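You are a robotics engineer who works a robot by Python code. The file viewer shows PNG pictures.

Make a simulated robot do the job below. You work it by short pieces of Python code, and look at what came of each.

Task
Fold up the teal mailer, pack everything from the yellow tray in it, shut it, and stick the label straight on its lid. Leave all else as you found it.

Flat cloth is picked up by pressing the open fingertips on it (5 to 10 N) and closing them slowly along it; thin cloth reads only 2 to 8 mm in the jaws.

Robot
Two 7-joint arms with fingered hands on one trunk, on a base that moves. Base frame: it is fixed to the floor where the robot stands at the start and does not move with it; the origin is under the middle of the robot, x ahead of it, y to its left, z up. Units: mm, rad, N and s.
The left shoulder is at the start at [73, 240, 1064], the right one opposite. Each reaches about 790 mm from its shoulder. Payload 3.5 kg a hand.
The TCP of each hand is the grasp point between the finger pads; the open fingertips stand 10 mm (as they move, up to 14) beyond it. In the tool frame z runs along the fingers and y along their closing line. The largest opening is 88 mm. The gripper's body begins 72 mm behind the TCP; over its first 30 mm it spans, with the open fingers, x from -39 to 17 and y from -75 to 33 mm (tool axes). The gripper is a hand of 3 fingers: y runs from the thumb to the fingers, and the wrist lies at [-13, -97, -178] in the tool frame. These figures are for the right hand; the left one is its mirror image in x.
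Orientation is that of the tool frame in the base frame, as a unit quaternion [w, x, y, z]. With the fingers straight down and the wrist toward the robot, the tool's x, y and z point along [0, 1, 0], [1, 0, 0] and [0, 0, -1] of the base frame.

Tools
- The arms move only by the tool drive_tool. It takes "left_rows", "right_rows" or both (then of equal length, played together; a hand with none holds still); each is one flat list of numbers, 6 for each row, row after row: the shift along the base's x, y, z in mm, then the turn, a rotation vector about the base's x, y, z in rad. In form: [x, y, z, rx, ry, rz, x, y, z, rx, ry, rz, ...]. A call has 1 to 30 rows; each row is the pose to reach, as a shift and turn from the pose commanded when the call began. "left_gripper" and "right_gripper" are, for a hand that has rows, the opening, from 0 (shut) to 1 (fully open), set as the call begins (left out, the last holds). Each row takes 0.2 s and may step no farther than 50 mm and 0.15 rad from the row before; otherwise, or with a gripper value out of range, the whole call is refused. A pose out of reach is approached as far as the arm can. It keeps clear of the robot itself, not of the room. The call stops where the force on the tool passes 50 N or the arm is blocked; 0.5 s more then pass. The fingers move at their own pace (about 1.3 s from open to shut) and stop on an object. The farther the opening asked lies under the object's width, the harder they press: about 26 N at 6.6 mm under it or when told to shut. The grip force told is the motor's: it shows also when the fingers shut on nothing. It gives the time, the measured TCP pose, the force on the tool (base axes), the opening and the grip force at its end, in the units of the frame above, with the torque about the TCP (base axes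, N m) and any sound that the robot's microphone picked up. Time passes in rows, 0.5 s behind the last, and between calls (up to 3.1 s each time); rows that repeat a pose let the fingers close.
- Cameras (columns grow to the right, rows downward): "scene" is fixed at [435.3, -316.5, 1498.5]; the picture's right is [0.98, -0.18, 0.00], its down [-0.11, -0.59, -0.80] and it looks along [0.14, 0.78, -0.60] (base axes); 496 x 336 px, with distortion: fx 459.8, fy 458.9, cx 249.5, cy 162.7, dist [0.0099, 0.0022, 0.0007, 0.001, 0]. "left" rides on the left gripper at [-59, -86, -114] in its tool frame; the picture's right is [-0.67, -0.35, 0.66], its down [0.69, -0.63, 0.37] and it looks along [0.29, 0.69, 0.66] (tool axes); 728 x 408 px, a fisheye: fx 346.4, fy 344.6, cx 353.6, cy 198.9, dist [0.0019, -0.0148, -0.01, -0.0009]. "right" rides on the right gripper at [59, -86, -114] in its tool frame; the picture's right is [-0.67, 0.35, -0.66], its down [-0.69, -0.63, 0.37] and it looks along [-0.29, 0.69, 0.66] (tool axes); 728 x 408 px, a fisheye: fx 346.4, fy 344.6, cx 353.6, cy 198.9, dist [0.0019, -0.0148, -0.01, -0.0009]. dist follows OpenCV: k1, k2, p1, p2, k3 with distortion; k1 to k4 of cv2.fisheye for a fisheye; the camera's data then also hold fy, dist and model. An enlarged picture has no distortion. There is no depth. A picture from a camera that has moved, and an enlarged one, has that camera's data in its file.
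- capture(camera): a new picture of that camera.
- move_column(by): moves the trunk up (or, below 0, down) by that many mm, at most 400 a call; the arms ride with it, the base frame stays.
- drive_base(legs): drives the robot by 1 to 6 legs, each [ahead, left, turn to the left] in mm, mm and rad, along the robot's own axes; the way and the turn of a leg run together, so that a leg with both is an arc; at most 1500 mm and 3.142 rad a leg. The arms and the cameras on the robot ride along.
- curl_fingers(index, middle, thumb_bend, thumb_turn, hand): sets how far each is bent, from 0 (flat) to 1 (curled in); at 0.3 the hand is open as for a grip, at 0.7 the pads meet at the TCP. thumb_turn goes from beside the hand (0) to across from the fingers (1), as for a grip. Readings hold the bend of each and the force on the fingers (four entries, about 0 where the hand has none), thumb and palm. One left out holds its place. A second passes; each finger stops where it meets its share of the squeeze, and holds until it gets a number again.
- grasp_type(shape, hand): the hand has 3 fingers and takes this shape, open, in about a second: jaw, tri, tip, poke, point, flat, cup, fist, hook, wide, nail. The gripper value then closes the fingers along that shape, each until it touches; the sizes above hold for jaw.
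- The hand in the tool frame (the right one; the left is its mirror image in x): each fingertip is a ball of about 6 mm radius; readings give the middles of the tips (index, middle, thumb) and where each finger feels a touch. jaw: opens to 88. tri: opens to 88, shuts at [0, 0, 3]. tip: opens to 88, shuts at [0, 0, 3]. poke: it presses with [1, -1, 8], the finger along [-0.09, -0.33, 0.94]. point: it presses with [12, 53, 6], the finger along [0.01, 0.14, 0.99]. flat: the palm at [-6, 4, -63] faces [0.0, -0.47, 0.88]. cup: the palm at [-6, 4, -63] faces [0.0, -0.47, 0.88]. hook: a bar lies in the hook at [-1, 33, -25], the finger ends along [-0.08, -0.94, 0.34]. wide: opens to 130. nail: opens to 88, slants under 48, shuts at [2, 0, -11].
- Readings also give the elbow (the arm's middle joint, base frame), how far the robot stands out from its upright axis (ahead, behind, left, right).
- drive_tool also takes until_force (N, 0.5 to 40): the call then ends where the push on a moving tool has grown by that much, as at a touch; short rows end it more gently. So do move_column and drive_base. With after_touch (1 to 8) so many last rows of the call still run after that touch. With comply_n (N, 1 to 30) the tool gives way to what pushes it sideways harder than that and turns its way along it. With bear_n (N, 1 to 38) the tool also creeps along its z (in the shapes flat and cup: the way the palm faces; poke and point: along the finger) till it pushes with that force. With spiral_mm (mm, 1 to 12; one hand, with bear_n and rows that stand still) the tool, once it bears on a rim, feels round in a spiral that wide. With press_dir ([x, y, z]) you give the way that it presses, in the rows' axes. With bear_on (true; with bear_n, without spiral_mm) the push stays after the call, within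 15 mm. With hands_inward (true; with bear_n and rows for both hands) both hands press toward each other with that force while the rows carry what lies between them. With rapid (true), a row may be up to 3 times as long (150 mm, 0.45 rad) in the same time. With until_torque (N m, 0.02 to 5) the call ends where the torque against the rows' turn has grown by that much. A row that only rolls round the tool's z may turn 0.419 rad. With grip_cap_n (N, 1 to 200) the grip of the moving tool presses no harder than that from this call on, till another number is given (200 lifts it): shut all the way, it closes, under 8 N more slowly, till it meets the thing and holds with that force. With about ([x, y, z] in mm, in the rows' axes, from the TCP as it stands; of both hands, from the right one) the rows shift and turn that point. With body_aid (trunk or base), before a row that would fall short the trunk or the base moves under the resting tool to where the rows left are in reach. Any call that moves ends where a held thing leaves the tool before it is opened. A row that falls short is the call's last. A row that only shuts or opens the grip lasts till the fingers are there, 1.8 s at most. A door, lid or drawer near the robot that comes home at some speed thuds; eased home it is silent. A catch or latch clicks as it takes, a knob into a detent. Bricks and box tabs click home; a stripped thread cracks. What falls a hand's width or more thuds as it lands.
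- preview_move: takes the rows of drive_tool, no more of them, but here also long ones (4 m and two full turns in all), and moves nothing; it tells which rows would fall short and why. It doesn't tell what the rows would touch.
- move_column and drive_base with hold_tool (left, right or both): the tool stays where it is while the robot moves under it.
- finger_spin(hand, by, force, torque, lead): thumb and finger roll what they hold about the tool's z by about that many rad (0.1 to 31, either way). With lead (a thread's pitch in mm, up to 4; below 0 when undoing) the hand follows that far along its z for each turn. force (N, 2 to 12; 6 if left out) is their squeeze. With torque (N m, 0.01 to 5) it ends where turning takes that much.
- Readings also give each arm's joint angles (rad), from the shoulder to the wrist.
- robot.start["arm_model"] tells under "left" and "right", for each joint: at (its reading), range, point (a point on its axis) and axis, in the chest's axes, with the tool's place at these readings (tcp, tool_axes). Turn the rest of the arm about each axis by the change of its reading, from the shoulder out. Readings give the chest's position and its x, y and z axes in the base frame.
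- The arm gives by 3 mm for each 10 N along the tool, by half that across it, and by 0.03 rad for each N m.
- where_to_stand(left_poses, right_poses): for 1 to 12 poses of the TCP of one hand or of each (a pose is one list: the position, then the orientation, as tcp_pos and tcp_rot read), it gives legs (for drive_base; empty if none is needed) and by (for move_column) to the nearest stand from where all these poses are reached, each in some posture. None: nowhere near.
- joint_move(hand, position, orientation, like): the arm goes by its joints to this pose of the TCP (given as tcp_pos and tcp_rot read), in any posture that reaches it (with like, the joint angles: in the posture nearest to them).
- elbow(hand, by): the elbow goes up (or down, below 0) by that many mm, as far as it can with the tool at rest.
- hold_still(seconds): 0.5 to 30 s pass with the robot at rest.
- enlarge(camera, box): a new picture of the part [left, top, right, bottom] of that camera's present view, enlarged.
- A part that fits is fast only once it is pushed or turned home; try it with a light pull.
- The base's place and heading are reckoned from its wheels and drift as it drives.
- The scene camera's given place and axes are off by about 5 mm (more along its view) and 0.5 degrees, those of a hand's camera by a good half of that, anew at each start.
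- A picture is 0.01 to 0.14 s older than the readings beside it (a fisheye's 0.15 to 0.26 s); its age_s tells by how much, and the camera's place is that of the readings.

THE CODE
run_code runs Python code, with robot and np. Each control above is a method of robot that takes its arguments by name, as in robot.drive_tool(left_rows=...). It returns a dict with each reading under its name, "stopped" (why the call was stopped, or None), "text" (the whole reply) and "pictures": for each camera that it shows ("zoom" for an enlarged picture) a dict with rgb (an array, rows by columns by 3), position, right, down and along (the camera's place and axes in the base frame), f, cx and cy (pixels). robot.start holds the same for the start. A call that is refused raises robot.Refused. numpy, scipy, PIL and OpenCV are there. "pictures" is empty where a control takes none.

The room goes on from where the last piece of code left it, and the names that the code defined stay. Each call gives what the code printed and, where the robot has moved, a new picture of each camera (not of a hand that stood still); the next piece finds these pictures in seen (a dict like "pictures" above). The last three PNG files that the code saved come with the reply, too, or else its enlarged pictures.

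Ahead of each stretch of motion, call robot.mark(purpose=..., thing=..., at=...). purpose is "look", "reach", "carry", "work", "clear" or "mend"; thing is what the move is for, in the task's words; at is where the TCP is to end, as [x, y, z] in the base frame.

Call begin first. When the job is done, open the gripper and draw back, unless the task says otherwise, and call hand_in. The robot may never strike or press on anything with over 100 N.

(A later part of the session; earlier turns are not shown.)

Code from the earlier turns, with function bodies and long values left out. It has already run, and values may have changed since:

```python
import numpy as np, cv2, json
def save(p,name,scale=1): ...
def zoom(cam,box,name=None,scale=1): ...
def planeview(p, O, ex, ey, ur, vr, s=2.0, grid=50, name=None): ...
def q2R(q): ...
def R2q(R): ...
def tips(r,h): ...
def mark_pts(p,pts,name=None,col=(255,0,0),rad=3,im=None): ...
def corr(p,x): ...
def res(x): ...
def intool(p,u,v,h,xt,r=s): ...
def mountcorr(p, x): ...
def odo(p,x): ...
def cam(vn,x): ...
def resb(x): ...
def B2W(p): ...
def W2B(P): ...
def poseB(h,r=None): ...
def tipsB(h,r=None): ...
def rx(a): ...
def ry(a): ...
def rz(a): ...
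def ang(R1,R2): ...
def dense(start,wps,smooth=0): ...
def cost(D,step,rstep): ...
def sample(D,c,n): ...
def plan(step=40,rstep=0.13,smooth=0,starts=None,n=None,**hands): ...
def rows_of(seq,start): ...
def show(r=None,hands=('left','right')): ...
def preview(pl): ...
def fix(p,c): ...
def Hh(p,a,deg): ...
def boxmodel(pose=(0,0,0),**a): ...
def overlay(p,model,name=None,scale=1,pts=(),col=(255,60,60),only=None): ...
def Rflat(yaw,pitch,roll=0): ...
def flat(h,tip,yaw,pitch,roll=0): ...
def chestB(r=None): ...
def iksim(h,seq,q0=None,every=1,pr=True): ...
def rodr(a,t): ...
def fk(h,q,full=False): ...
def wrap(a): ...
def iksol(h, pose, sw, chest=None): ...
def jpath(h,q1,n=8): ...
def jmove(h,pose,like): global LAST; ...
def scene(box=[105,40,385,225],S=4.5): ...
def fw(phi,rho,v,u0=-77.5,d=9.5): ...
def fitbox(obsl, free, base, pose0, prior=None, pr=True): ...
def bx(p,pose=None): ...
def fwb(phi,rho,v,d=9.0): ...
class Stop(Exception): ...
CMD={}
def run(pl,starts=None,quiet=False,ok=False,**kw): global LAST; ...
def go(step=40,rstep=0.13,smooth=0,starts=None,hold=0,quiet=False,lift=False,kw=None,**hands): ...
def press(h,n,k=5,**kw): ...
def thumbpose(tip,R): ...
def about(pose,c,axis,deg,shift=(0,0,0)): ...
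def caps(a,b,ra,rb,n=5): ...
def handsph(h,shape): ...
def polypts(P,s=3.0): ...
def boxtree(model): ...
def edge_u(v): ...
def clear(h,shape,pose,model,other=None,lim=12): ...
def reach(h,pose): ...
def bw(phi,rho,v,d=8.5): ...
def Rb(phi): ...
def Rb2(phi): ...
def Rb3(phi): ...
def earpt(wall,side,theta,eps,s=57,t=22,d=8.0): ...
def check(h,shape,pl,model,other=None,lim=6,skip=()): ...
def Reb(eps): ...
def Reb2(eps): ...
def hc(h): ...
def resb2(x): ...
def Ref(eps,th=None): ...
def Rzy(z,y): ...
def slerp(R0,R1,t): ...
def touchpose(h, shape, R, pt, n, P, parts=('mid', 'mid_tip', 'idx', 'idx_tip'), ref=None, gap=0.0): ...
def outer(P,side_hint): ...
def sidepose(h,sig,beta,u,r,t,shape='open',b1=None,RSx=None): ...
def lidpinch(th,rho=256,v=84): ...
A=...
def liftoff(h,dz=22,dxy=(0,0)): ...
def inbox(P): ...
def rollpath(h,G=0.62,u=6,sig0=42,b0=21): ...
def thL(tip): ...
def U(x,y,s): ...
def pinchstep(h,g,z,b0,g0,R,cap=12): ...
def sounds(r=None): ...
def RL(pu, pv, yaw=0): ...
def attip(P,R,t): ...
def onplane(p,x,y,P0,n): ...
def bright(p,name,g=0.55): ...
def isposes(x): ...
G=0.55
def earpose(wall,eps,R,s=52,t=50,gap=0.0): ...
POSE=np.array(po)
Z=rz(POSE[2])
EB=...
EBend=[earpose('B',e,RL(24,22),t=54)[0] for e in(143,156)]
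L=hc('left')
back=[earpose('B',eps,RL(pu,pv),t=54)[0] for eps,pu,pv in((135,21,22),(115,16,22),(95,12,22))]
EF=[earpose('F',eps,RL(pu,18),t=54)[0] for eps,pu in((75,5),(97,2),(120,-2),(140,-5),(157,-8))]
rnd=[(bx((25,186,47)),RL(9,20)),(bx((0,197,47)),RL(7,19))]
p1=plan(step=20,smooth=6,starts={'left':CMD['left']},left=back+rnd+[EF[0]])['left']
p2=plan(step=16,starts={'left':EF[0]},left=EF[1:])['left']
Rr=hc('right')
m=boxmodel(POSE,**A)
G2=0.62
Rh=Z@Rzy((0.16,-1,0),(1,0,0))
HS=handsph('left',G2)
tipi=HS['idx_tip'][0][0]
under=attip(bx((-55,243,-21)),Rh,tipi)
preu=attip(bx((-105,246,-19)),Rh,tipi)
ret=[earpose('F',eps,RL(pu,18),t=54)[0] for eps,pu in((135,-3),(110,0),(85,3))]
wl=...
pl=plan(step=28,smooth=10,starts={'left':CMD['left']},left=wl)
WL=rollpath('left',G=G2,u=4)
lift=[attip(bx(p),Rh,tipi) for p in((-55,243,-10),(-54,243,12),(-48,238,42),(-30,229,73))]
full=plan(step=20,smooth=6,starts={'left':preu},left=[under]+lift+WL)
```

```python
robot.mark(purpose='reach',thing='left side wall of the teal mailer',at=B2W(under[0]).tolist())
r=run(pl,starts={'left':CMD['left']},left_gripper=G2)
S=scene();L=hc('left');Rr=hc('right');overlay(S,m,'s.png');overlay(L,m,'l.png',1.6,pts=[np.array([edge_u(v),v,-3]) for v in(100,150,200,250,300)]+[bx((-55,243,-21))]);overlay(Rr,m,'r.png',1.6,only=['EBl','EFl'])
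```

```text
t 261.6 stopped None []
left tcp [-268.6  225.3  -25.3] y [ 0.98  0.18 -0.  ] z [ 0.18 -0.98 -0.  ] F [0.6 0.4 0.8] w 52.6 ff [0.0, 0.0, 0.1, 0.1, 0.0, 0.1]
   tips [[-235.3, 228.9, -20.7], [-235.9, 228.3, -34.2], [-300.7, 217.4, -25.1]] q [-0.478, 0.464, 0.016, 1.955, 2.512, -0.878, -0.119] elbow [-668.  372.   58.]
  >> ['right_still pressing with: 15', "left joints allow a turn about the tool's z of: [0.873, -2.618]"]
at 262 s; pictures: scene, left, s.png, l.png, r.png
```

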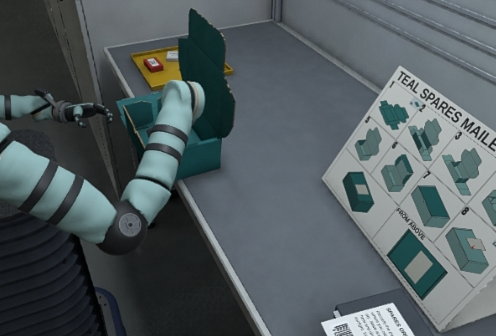

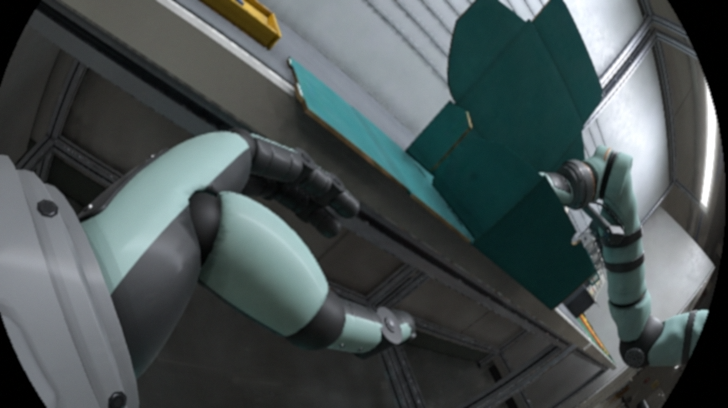

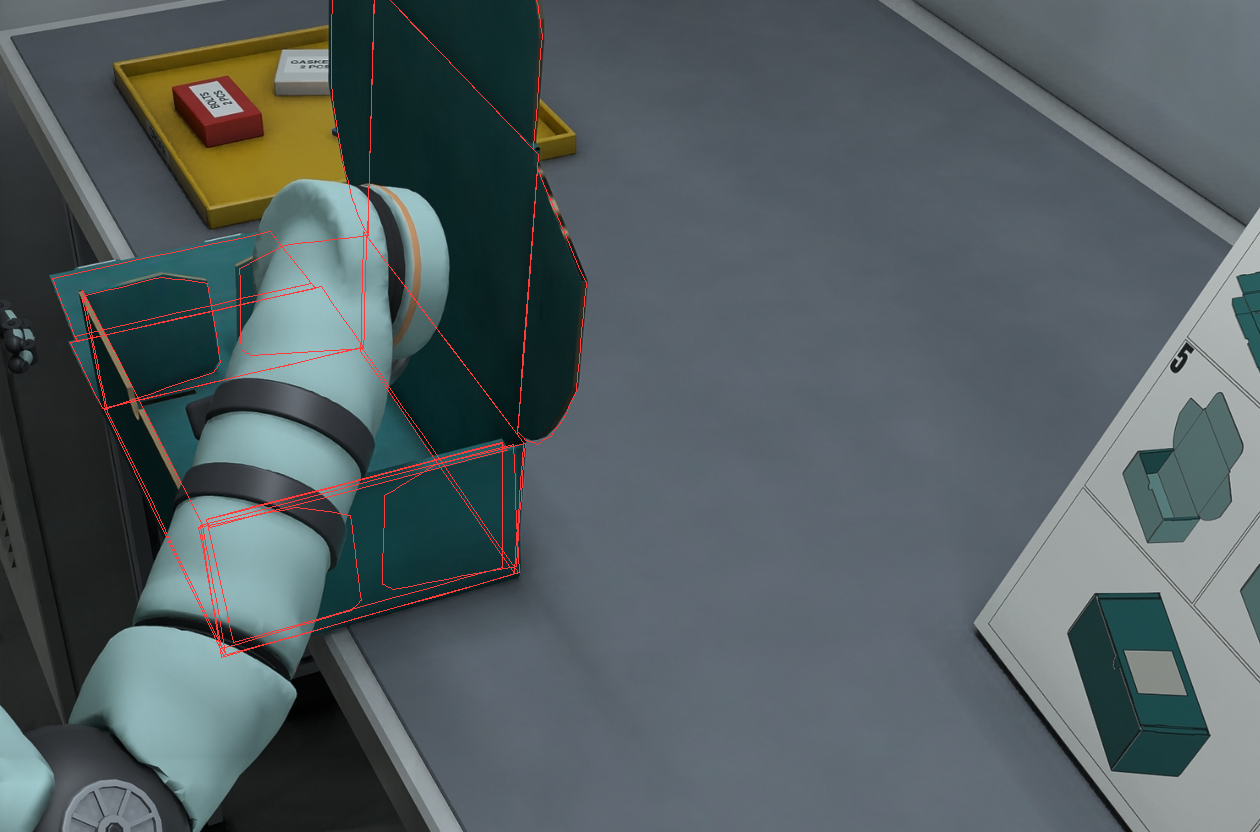

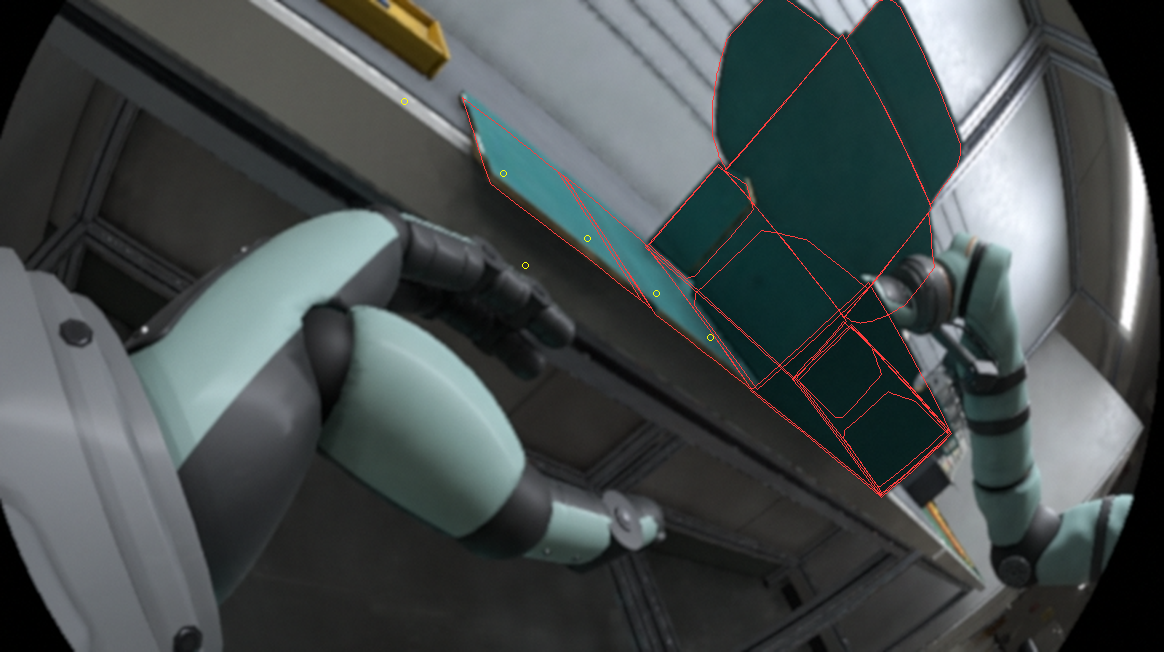

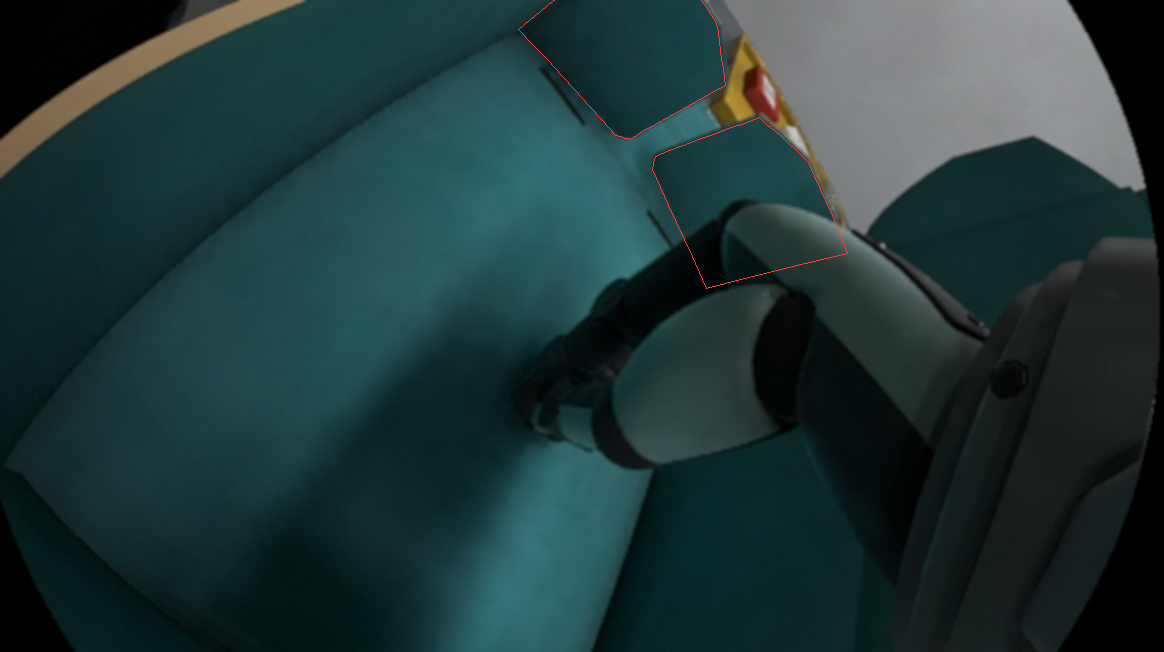

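```python
pl=plan(step=17,smooth=6,starts={'left':CMD['left']},left=[under]+lift+WL[:2])
robot.mark(purpose='work',thing='left side wall of the teal mailer',at=B2W(WL[3][0]).tolist())
r=run(pl,starts={'left':CMD['left']})
m=boxmodel(POSE,**dict(A,Sl=55,Il=21))
S=scene();L=hc('left');Rr=hc('right');overlay(S,m,'s.png',only=['Sl','Il']);overlay(L,m,'l.png',1.6,only=['Sl','Il']);overlay(Rr,m,'r.png',1.6,only=['EBl','EFl','Sl','Il'])
```

```text
t 264.9 stopped None []
left tcp [-157.4  185.5  114.7] y [ 0.94 -0.21  0.29] z [-0.1  -0.93 -0.35] F [-0.5  0.9  0.2] w 52.6 ff [0.7, 0.0, 0.0, 0.0, 0.0, 0.0]
   tips [[-128.0, 174.8, 127.5], [-124.1, 178.6, 115.1], [-188.5, 190.5, 104.7]] q [0.08, 0.935, -0.082, 2.079, 2.258, -0.752, 0.204] elbow [-490.  484.  108.]
  >> ['left_touch: [[-7.9, 35.4, 8.9], -, -]', 'right_still pressing with: 15', "left joints allow a turn about the tool's z of: [1.047, -2.443]"]
at 265 s; pictures: scene, left, s.png, l.png, r.png
```

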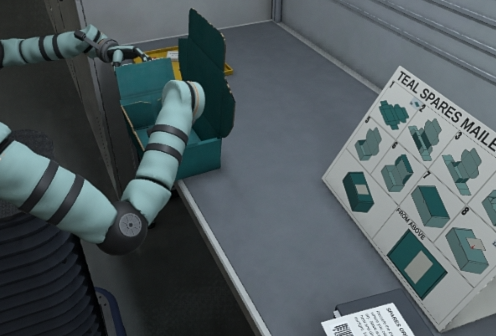

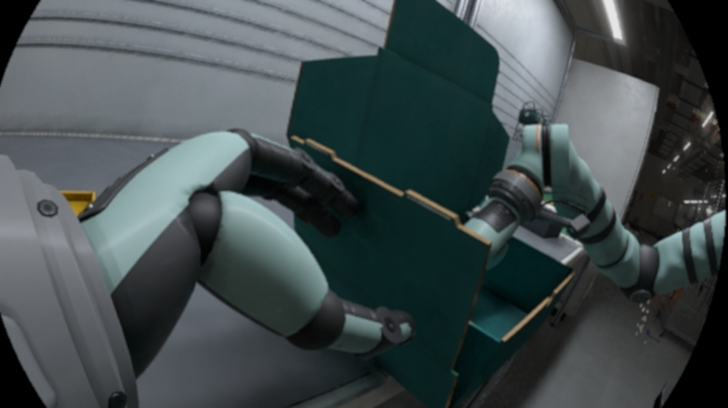

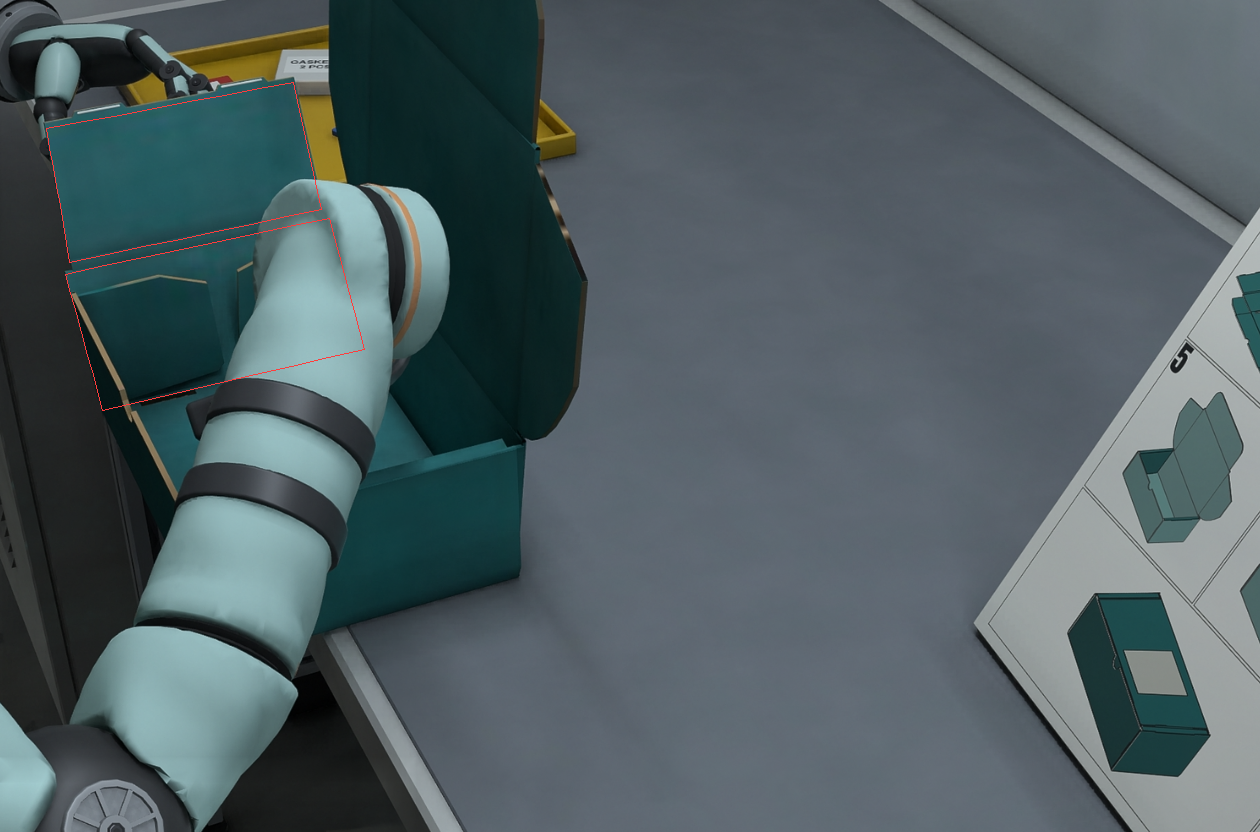

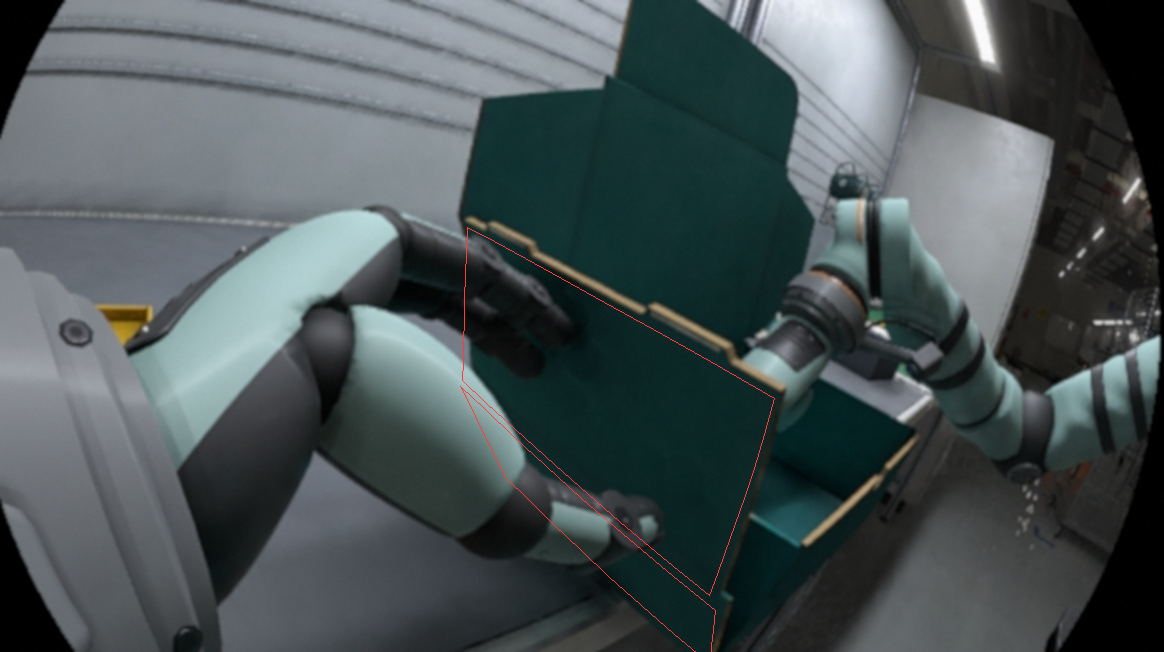

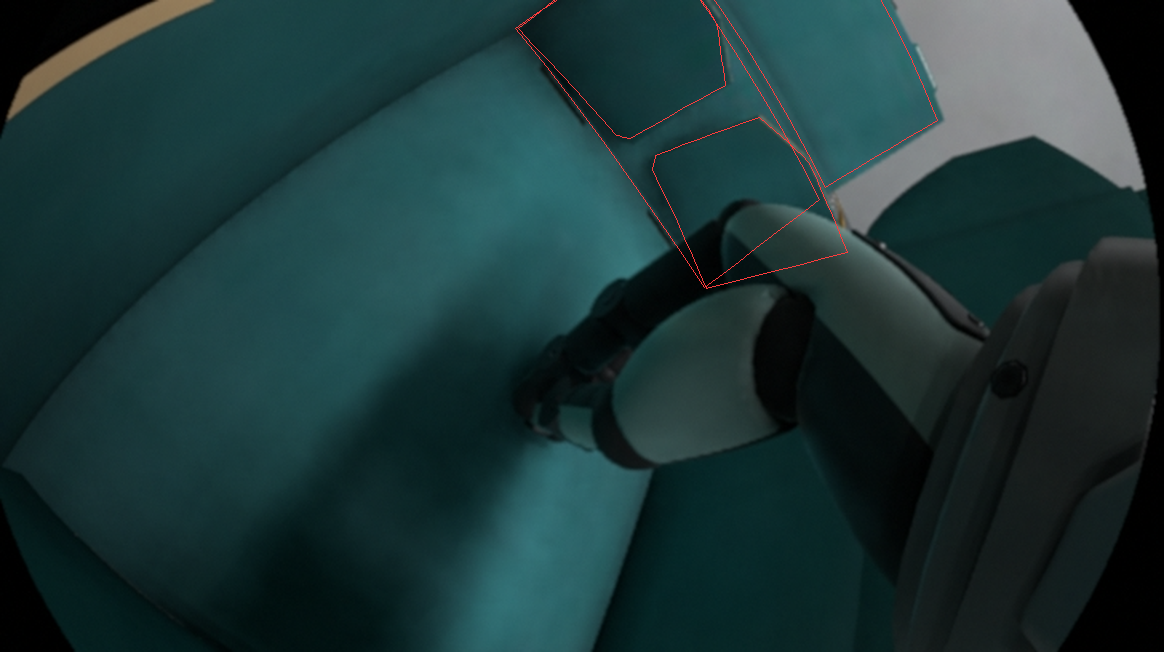

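```python
pl=plan(step=16,smooth=4,starts={'left':CMD['left']},left=WL[2:9])
robot.mark(purpose='work',thing='left inner wall of the teal mailer',at=B2W(WL[8][0]).tolist())
r=run(pl,starts={'left':CMD['left']});print(inbox(tipsB('left')).round(1))
m=boxmodel(POSE,**dict(A,Sl=90,Il=114,F=85))
S=scene();L=hc('left');Rr=hc('right');overlay(S,m,'s.png',only=['Sl','Il']);overlay(L,m,'l.png',1.6,only=['Sl','Il','F']);overlay(Rr,m,'r.png',1.6,only=['Sl','Il'])
```

```text
t 268.3 stopped None []
left tcp [-126.    84.6   73.6] y [ 0.03 -1.    0.  ] z [ 0.21  0.   -0.98] F [ 0.4 -0.4  2.6] w 52.6 ff [2.5, 0.1, 0.0, 0.0, 0.1, 0.0]
   tips [[-129.1, 51.1, 70.2], [-115.8, 52.2, 72.6], [-126.7, 117.6, 71.6]] q [0.946, 0.899, -0.737, 2.07, 1.717, -1.377, -0.049] elbow [-289.  428.  179.]
  >> ['left_touch: [[-7.8, 35.3, 8.9], -, -]', 'right_still pressing with: 15', "left joints allow a turn about the tool's z of: [4.189, -2.269]"]
[[ -1.   64.9  70.2]
 [ 12.3  65.6  72.6]
 [  3.3 131.3  71.6]]
at 268 s; pictures: scene, left, s.png, l.png, r.png
```

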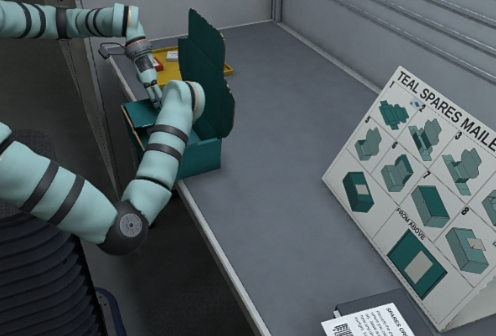

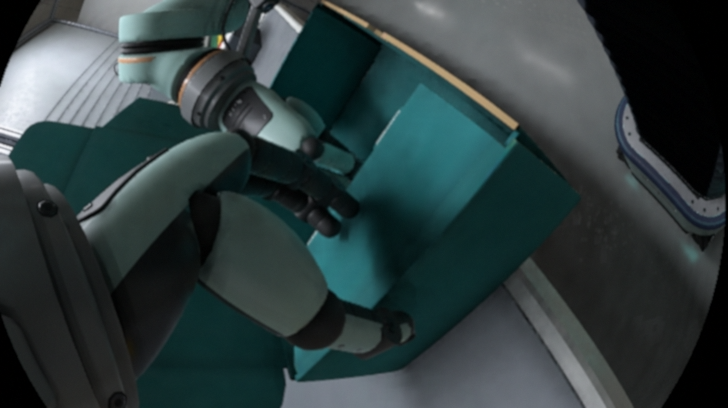

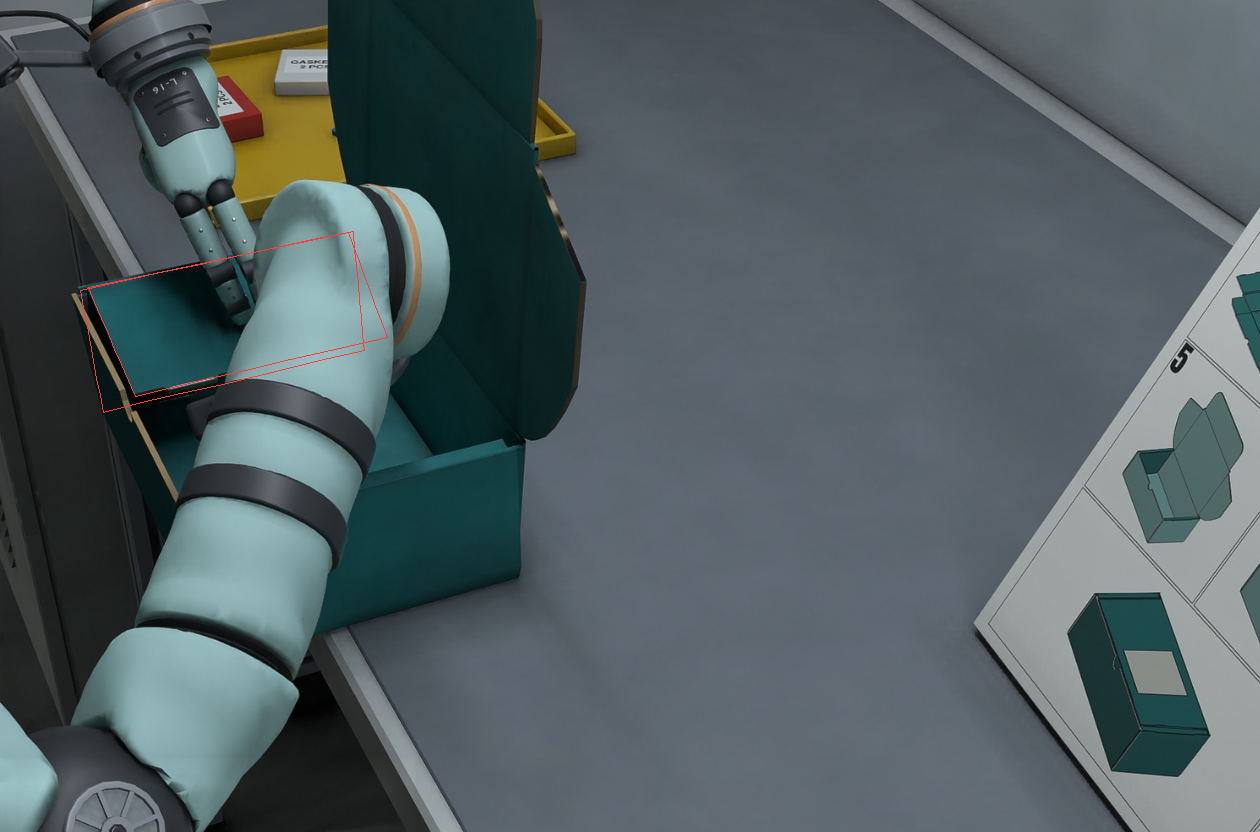

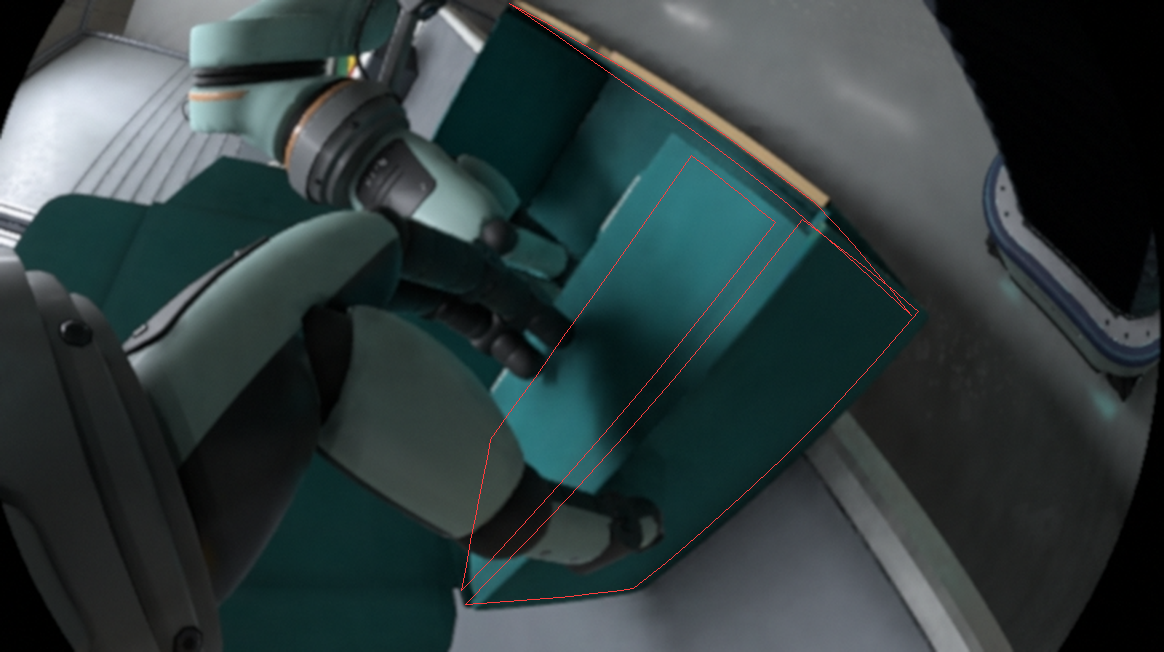

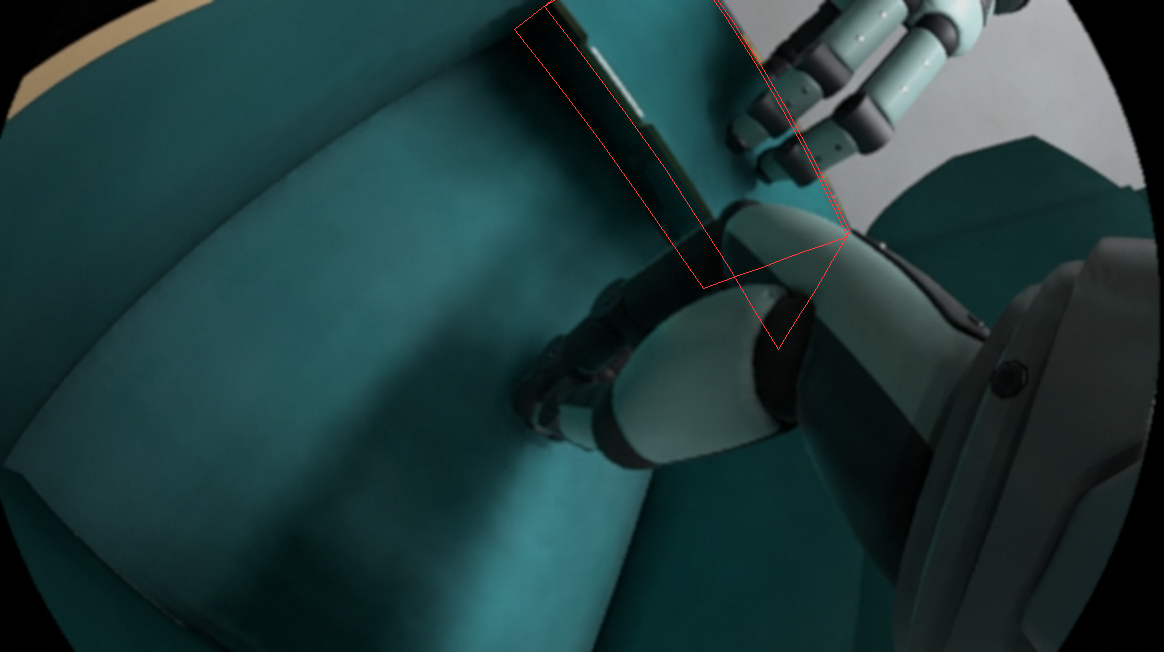

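```python
Rl_=WL[8][1]
robot.mark(purpose='work',thing='left inner wall of the teal mailer',at=B2W(bx((1,117.5,27))).tolist())
r=go(step=10,quiet=True,starts={'left':CMD['left']},left=[(bx((1,99.5,53)),Rl_)]);print(r['left_finger forces'],inbox(tipsB('left')).round(1))
b0=np.array([1,98.8,0])
if sum(r['left_finger forces'][:2])<6:
  for g,z in((0.46,42),(0.34,36),(0.22,31),(0.0,27)):
    ff=pinchstep('left',g if g>0 else 0.0,z,b0 if g>0 else b0-[0,7.3,0],0.62,Rl_,cap=12 if g>0 else 14);print(inbox(tipsB('left')).round(1).tolist())
    if sum(ff[:2])>7 and g>0.25: break
S=scene();L=hc('left');Rr=hc('right');save(S,'s.png');save(L,'l.png',1.6);save(Rr,'r.png',1.6)
```

```text
[2.3, 0.0, 0.1, 0.1, 0.1, 0.0] [[ -2.5  65.3  51.5]
 [ 10.8  66.1  53.8]
 [  1.6 131.7  52.7]]
0.46 tcp [  0.7 103.4  43.1] w 46.6 ff [2.0, 0.3, 0.1, 0.0, 0.0, 0.0] F [ 0.1 -0.6  2.1] []
[[-3.7, 72.4, 39.6], [11.0, 73.8, 43.5], [0.4, 130.6, 41.2]]
0.34 tcp [  1.3 108.7  38.1] w 35.8 ff [2.1, 0.3, 0.0, 0.0, 0.6, 0.1] F [ 1.1 -1.5 -0.6] []
[[-3.4, 84.0, 34.0], [11.6, 84.5, 38.0], [1.7, 128.5, 35.9]]
0.22 tcp [  1.2 113.6  32.7] w 26.5 ff [4.1, 1.8, 0.1, 0.0, 3.9, 0.0] F [ 0.1 -1.7  1.1] []
[[-3.1, 94.8, 28.8], [12.1, 94.5, 32.0], [0.6, 126.9, 31.5]]
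0.0 tcp [  1.  115.1  32.4] w 24.0 ff [10.4, 5.9, 0.1, 0.1, 9.3, 0.0] F [-0.9 -4.7  8. ] []
[[-3.3, 96.3, 28.5], [10.9, 96.2, 31.6], [1.4, 127.3, 31.5]]
at 272 s; pictures: scene, left, s.png, l.png, r.png
```

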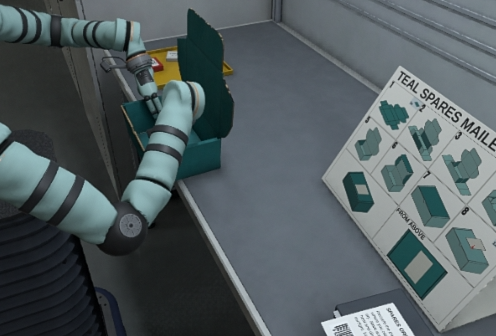

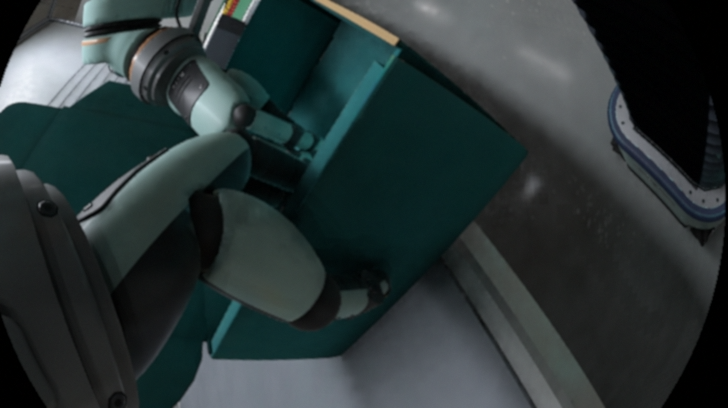

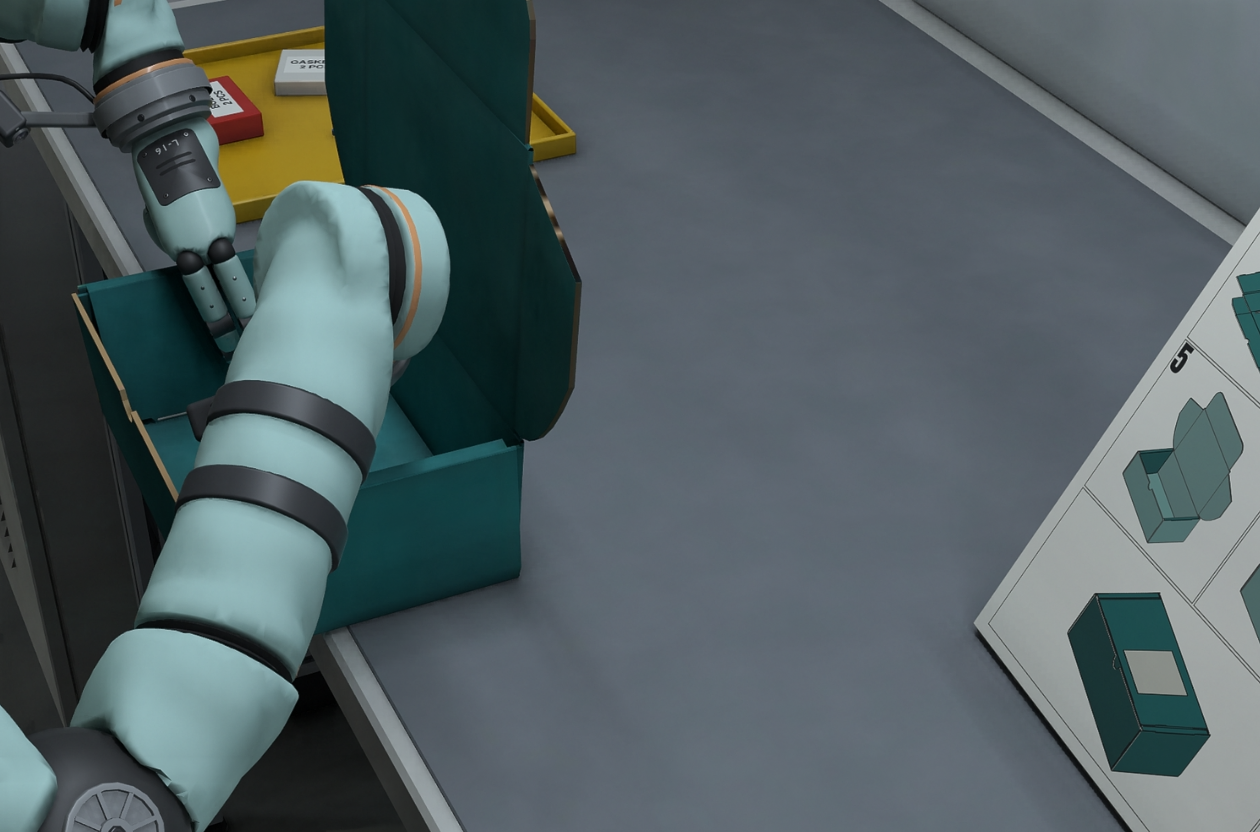

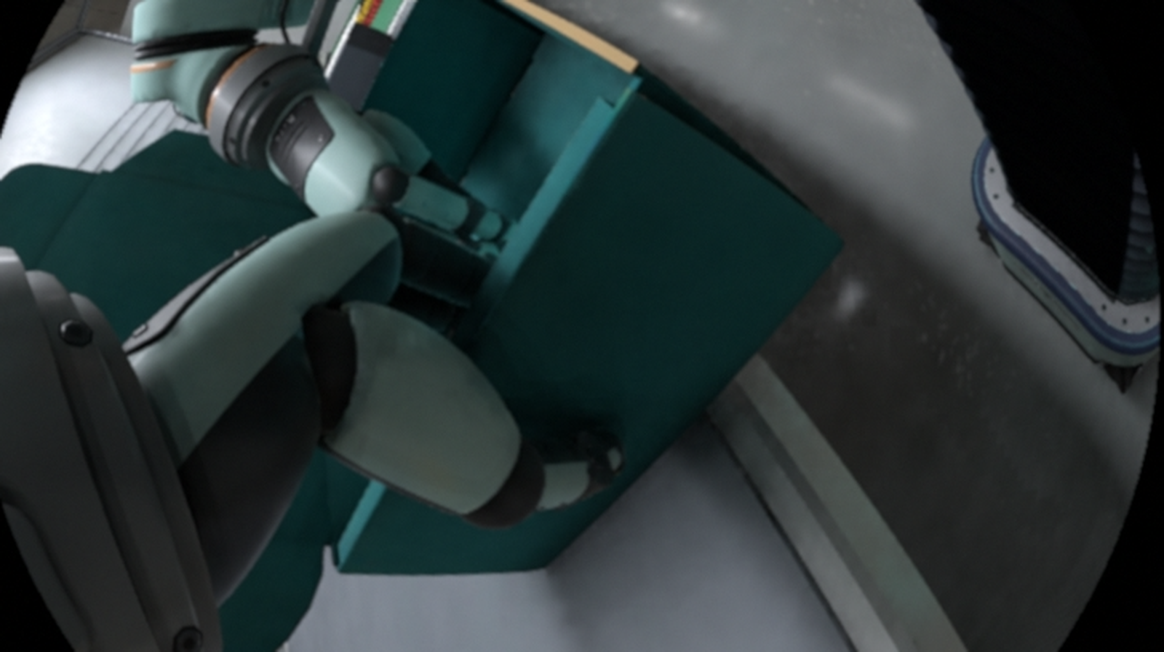

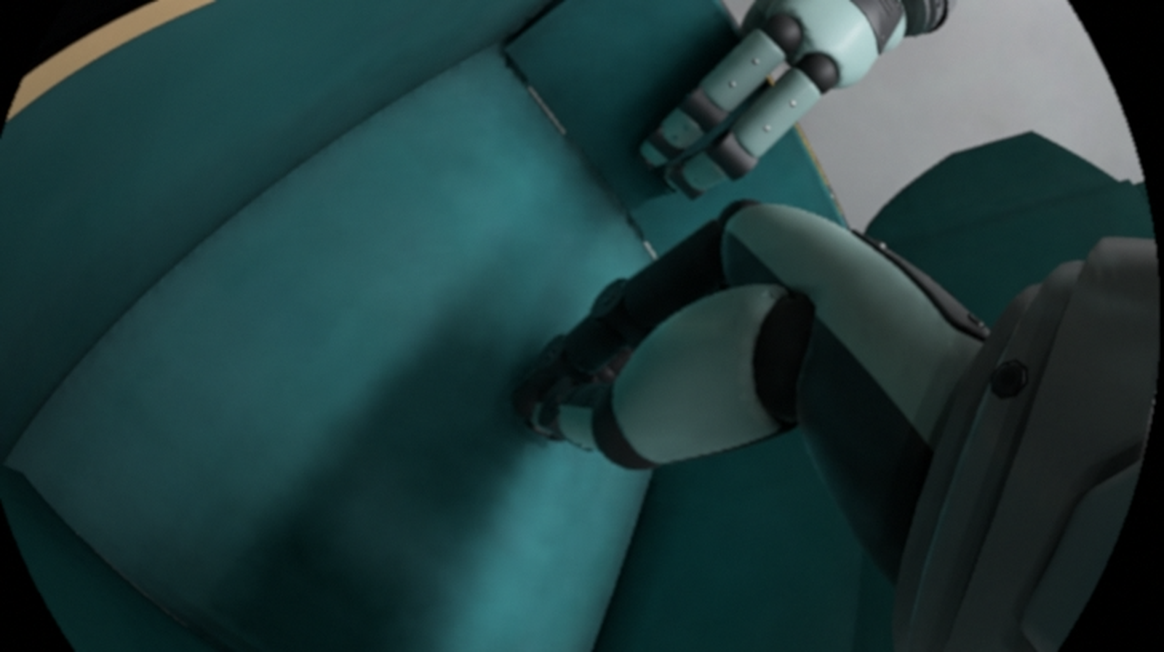

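```python
t=bx((1,117.5,34.5))
r=run({'left':[(t,Rl_)]*4},starts={'left':CMD['left']},grip_cap_n=20,left_gripper=0.0);print(sounds(),inbox(tipsB('left')).round(1))
Rr=hc('right');save(Rr,'r.png',1.6)
z1=fix(zoom('right',[305,15,385,95]),'right');bright(z1,'z1.png')
```

```text
t 273.4 stopped None [('left_mean force', [0.2, 0.31, -0.43]), ('right_mean force', [-2.21, 0.78, 15.36])]
left tcp [-127.5  104.9   33.7] y [ 0.03 -1.    0.  ] z [ 0.21  0.   -0.98] F [ 0.2  0.9 -0.8] w 12.5 ff [4.4, 2.2, 0.0, 0.1, 8.4, 0.1]
   tips [[-131.2, 95.3, 30.3], [-118.3, 94.2, 33.4], [-128.2, 112.0, 32.1]] q [0.84, 0.913, -0.738, 2.051, 1.66, -1.312, -0.161] elbow [-310.  437.  165.]
  >> ['left_mean force: [0.2, 0.31, -0.43]', 'left_touch: [[-4.9, 5.9, 1.9], [9.0, 6.9, 1.5], [-1.4, -2.8, 1.2]]', 'right_mean force: [-2.21, 0.78, 15.36]', 'right_still pressing with: 15', "left joints allow a turn about the tool's z of: [4.189, -2.443]"]
[] [[ -1.9 109.1  30.3]
 [ 11.  107.6  33.4]
 [  1.6 125.7  32.1]]
at 273 s; pictures: scene, left, r.png, z1.png
```

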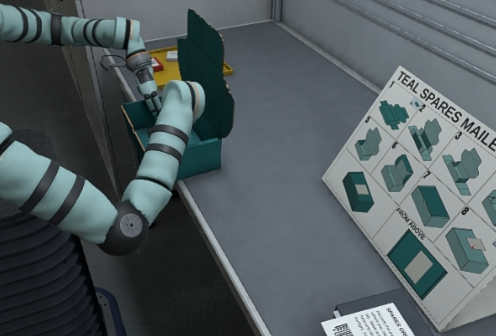

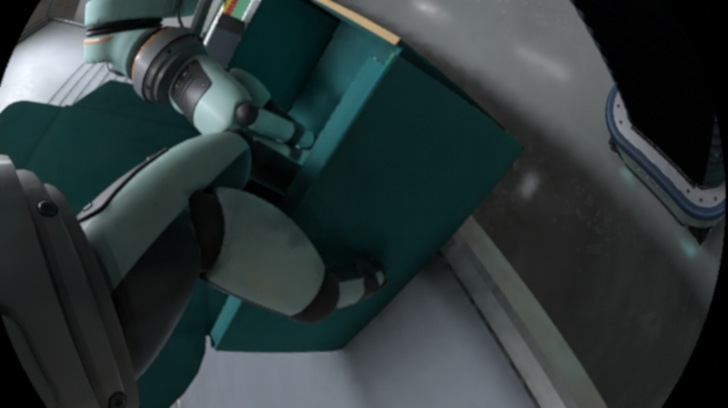

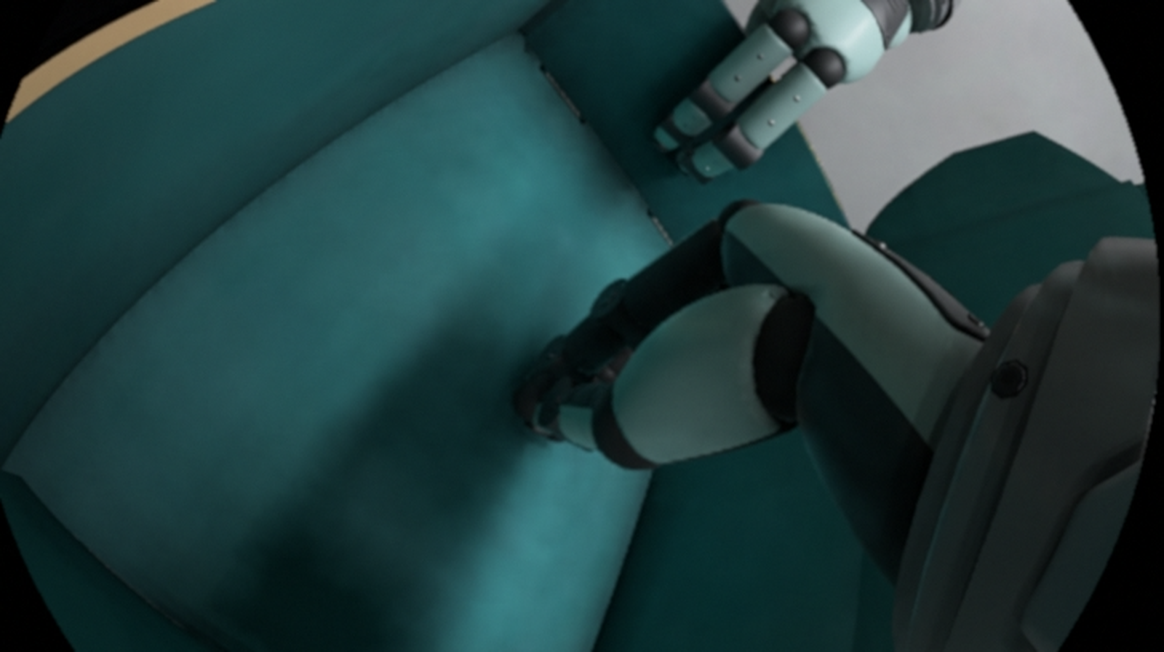

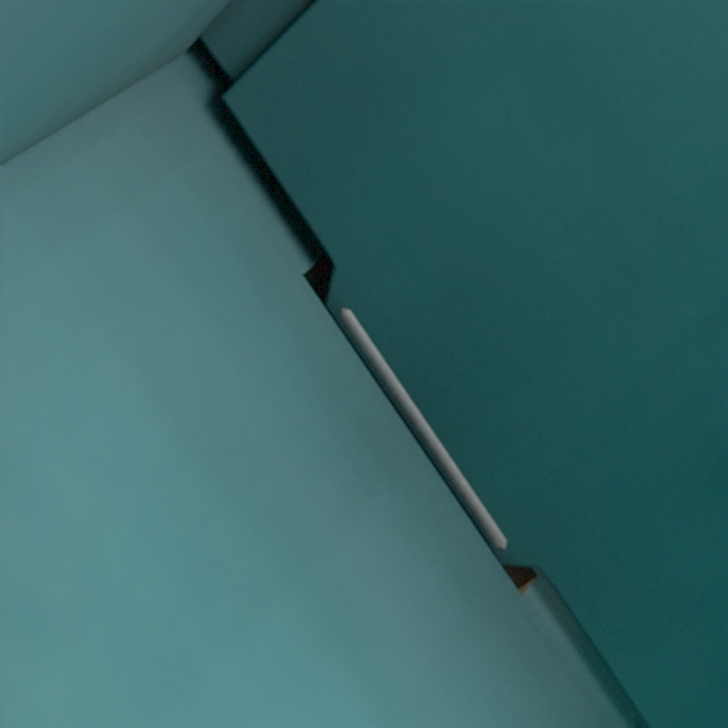

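```python
A.update(Sl=90,Il=180,I1l=68,F=85,EFl=90,EBl=90);m=boxmodel(POSE,**A)
def RR(pu,pv,yaw=0): return rz(POSE[2]+yaw)@Rzy((np.tan(np.radians(pu)),np.tan(np.radians(pv)),-1),(0,1,0))
ts=np.array([-2,1.0,2.0])
Rp=RR(8,22);P=attip(bx((40,116,87.5)),Rp,ts)
print(reach('right',P),clear('right',0.0,P,m,(0.1,poseB('left')),8))
pr_,Rr_=poseB('right')
wr=[(pr_+[0,2,20],Rr_),(bx((25,25,85)),slerp(Rr_,Rp,0.6)),(P[0]+Z@np.array([-2,-25,22.]),Rp),(P[0]+[0,0,6],Rp)]
pl=plan(step=24,smooth=10,right=wr)
check('right',0.0,pl['right'][1:],m,(0.1,poseB('left')),lim=5)
```

```text
466 ['mid_tip-Il 4', 'mid-other palm 22', 'idx_tip-Il 3', 'idx-other palm 6', 'th_tip-Rl -0', 'th-other mid 17', 'th-other palm 22']
right 4 446 ['idx_tip-other mid 15', 'idx-other mid 14', 'idx-other palm 18']
right 5 455 ['idx_tip-other mid 17', 'idx_tip-other palm 17', 'idx-other mid 16', 'idx-other palm 14', 'th_tip-other mid 20']
right 6 465 ['idx-other palm 7', 'th_tip-Il 4', 'th-other mid 18']
at 273 s; pictures: none, as the robot has not moved
```

```python
P=attip(bx((46,116,87.5)),Rp,ts)
print(clear('right',0.0,P,m,(0.1,poseB('left')),8))
wr=[(pr_+[0,2,20],Rr_),(bx((28,25,85)),slerp(Rr_,Rp,0.6)),(P[0]+Z@np.array([0,-25,22.]),Rp),(P[0]+[0,0,5],Rp)]
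robot.mark(purpose='reach',thing='top of the left inner wall',at=B2W(P[0]).tolist())
r=go(step=24,smooth=10,lift=True,right=wr);print(inbox(tipsB('right')).round(1))
show(hands=['left'])
L=hc('left');Rr=hc('right');overlay(L,m,'l.png',1.6,only=['Sl','Rl']);overlay(Rr,m,'r.png',1.6,only=['Sl','Rl'])
```

```text
['mid_tip-Il 4', 'idx_tip-Il 3', 'idx-other palm 12', 'th_tip-Rl -0', 'th-other mid 23', 'wrist-L 4']
t 275.5 stopped None []
right tcp [-84.  103.4  87.6] y [-0.08  0.93  0.36] z [ 0.12  0.37 -0.92] F [-0.6  1.2  1.7] w 0.0 ff [0.0, 0.1, 0.1, 0.0, 0.0, 0.0]
   tips [[-88.8, 103.9, 85.4], [-77.4, 106.5, 86.4], [-83.3, 104.6, 88.3]] q [0.939, 0.216, -0.499, 1.58, 1.644, -1.443, -0.328] elbow [-266. -245.  103.]
  >> ['left_touch: [[-5.3, 5.7, 3.3], [9.0, 5.8, 3.8], [0.5, -2.5, 0.8]]', "right joints allow a turn about the tool's z of: [1.571, -3.665]"]
[[ 40.7 116.6  85.4]
 [ 52.2 118.9  86.4]
 [ 46.2 117.1  88.3]]
t 275.5 stopped None []
left tcp [-127.3  102.7   36.2] y [ 0.03 -1.    0.  ] z [ 0.21  0.   -0.98] F [ 0.4  0.2 -0.3] w 9.5 ff [6.2, 4.2, 0.0, 0.0, 10.8, 0.0]
   tips [[-131.1, 92.7, 31.7], [-117.0, 92.5, 35.3], [-126.8, 109.2, 35.5]] q [0.843, 0.916, -0.737, 2.058, 1.662, -1.314, -0.154] elbow [-308.  435.  166.]
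  >> ['left_touch: [[-5.3, 5.7, 3.3], [9.0, 5.8, 3.8], [0.5, -2.5, 0.8]]', "right joints allow a turn about the tool's z of: [1.571, -3.665]"]
at 276 s; pictures: scene, right, left, l.png, r.png
```

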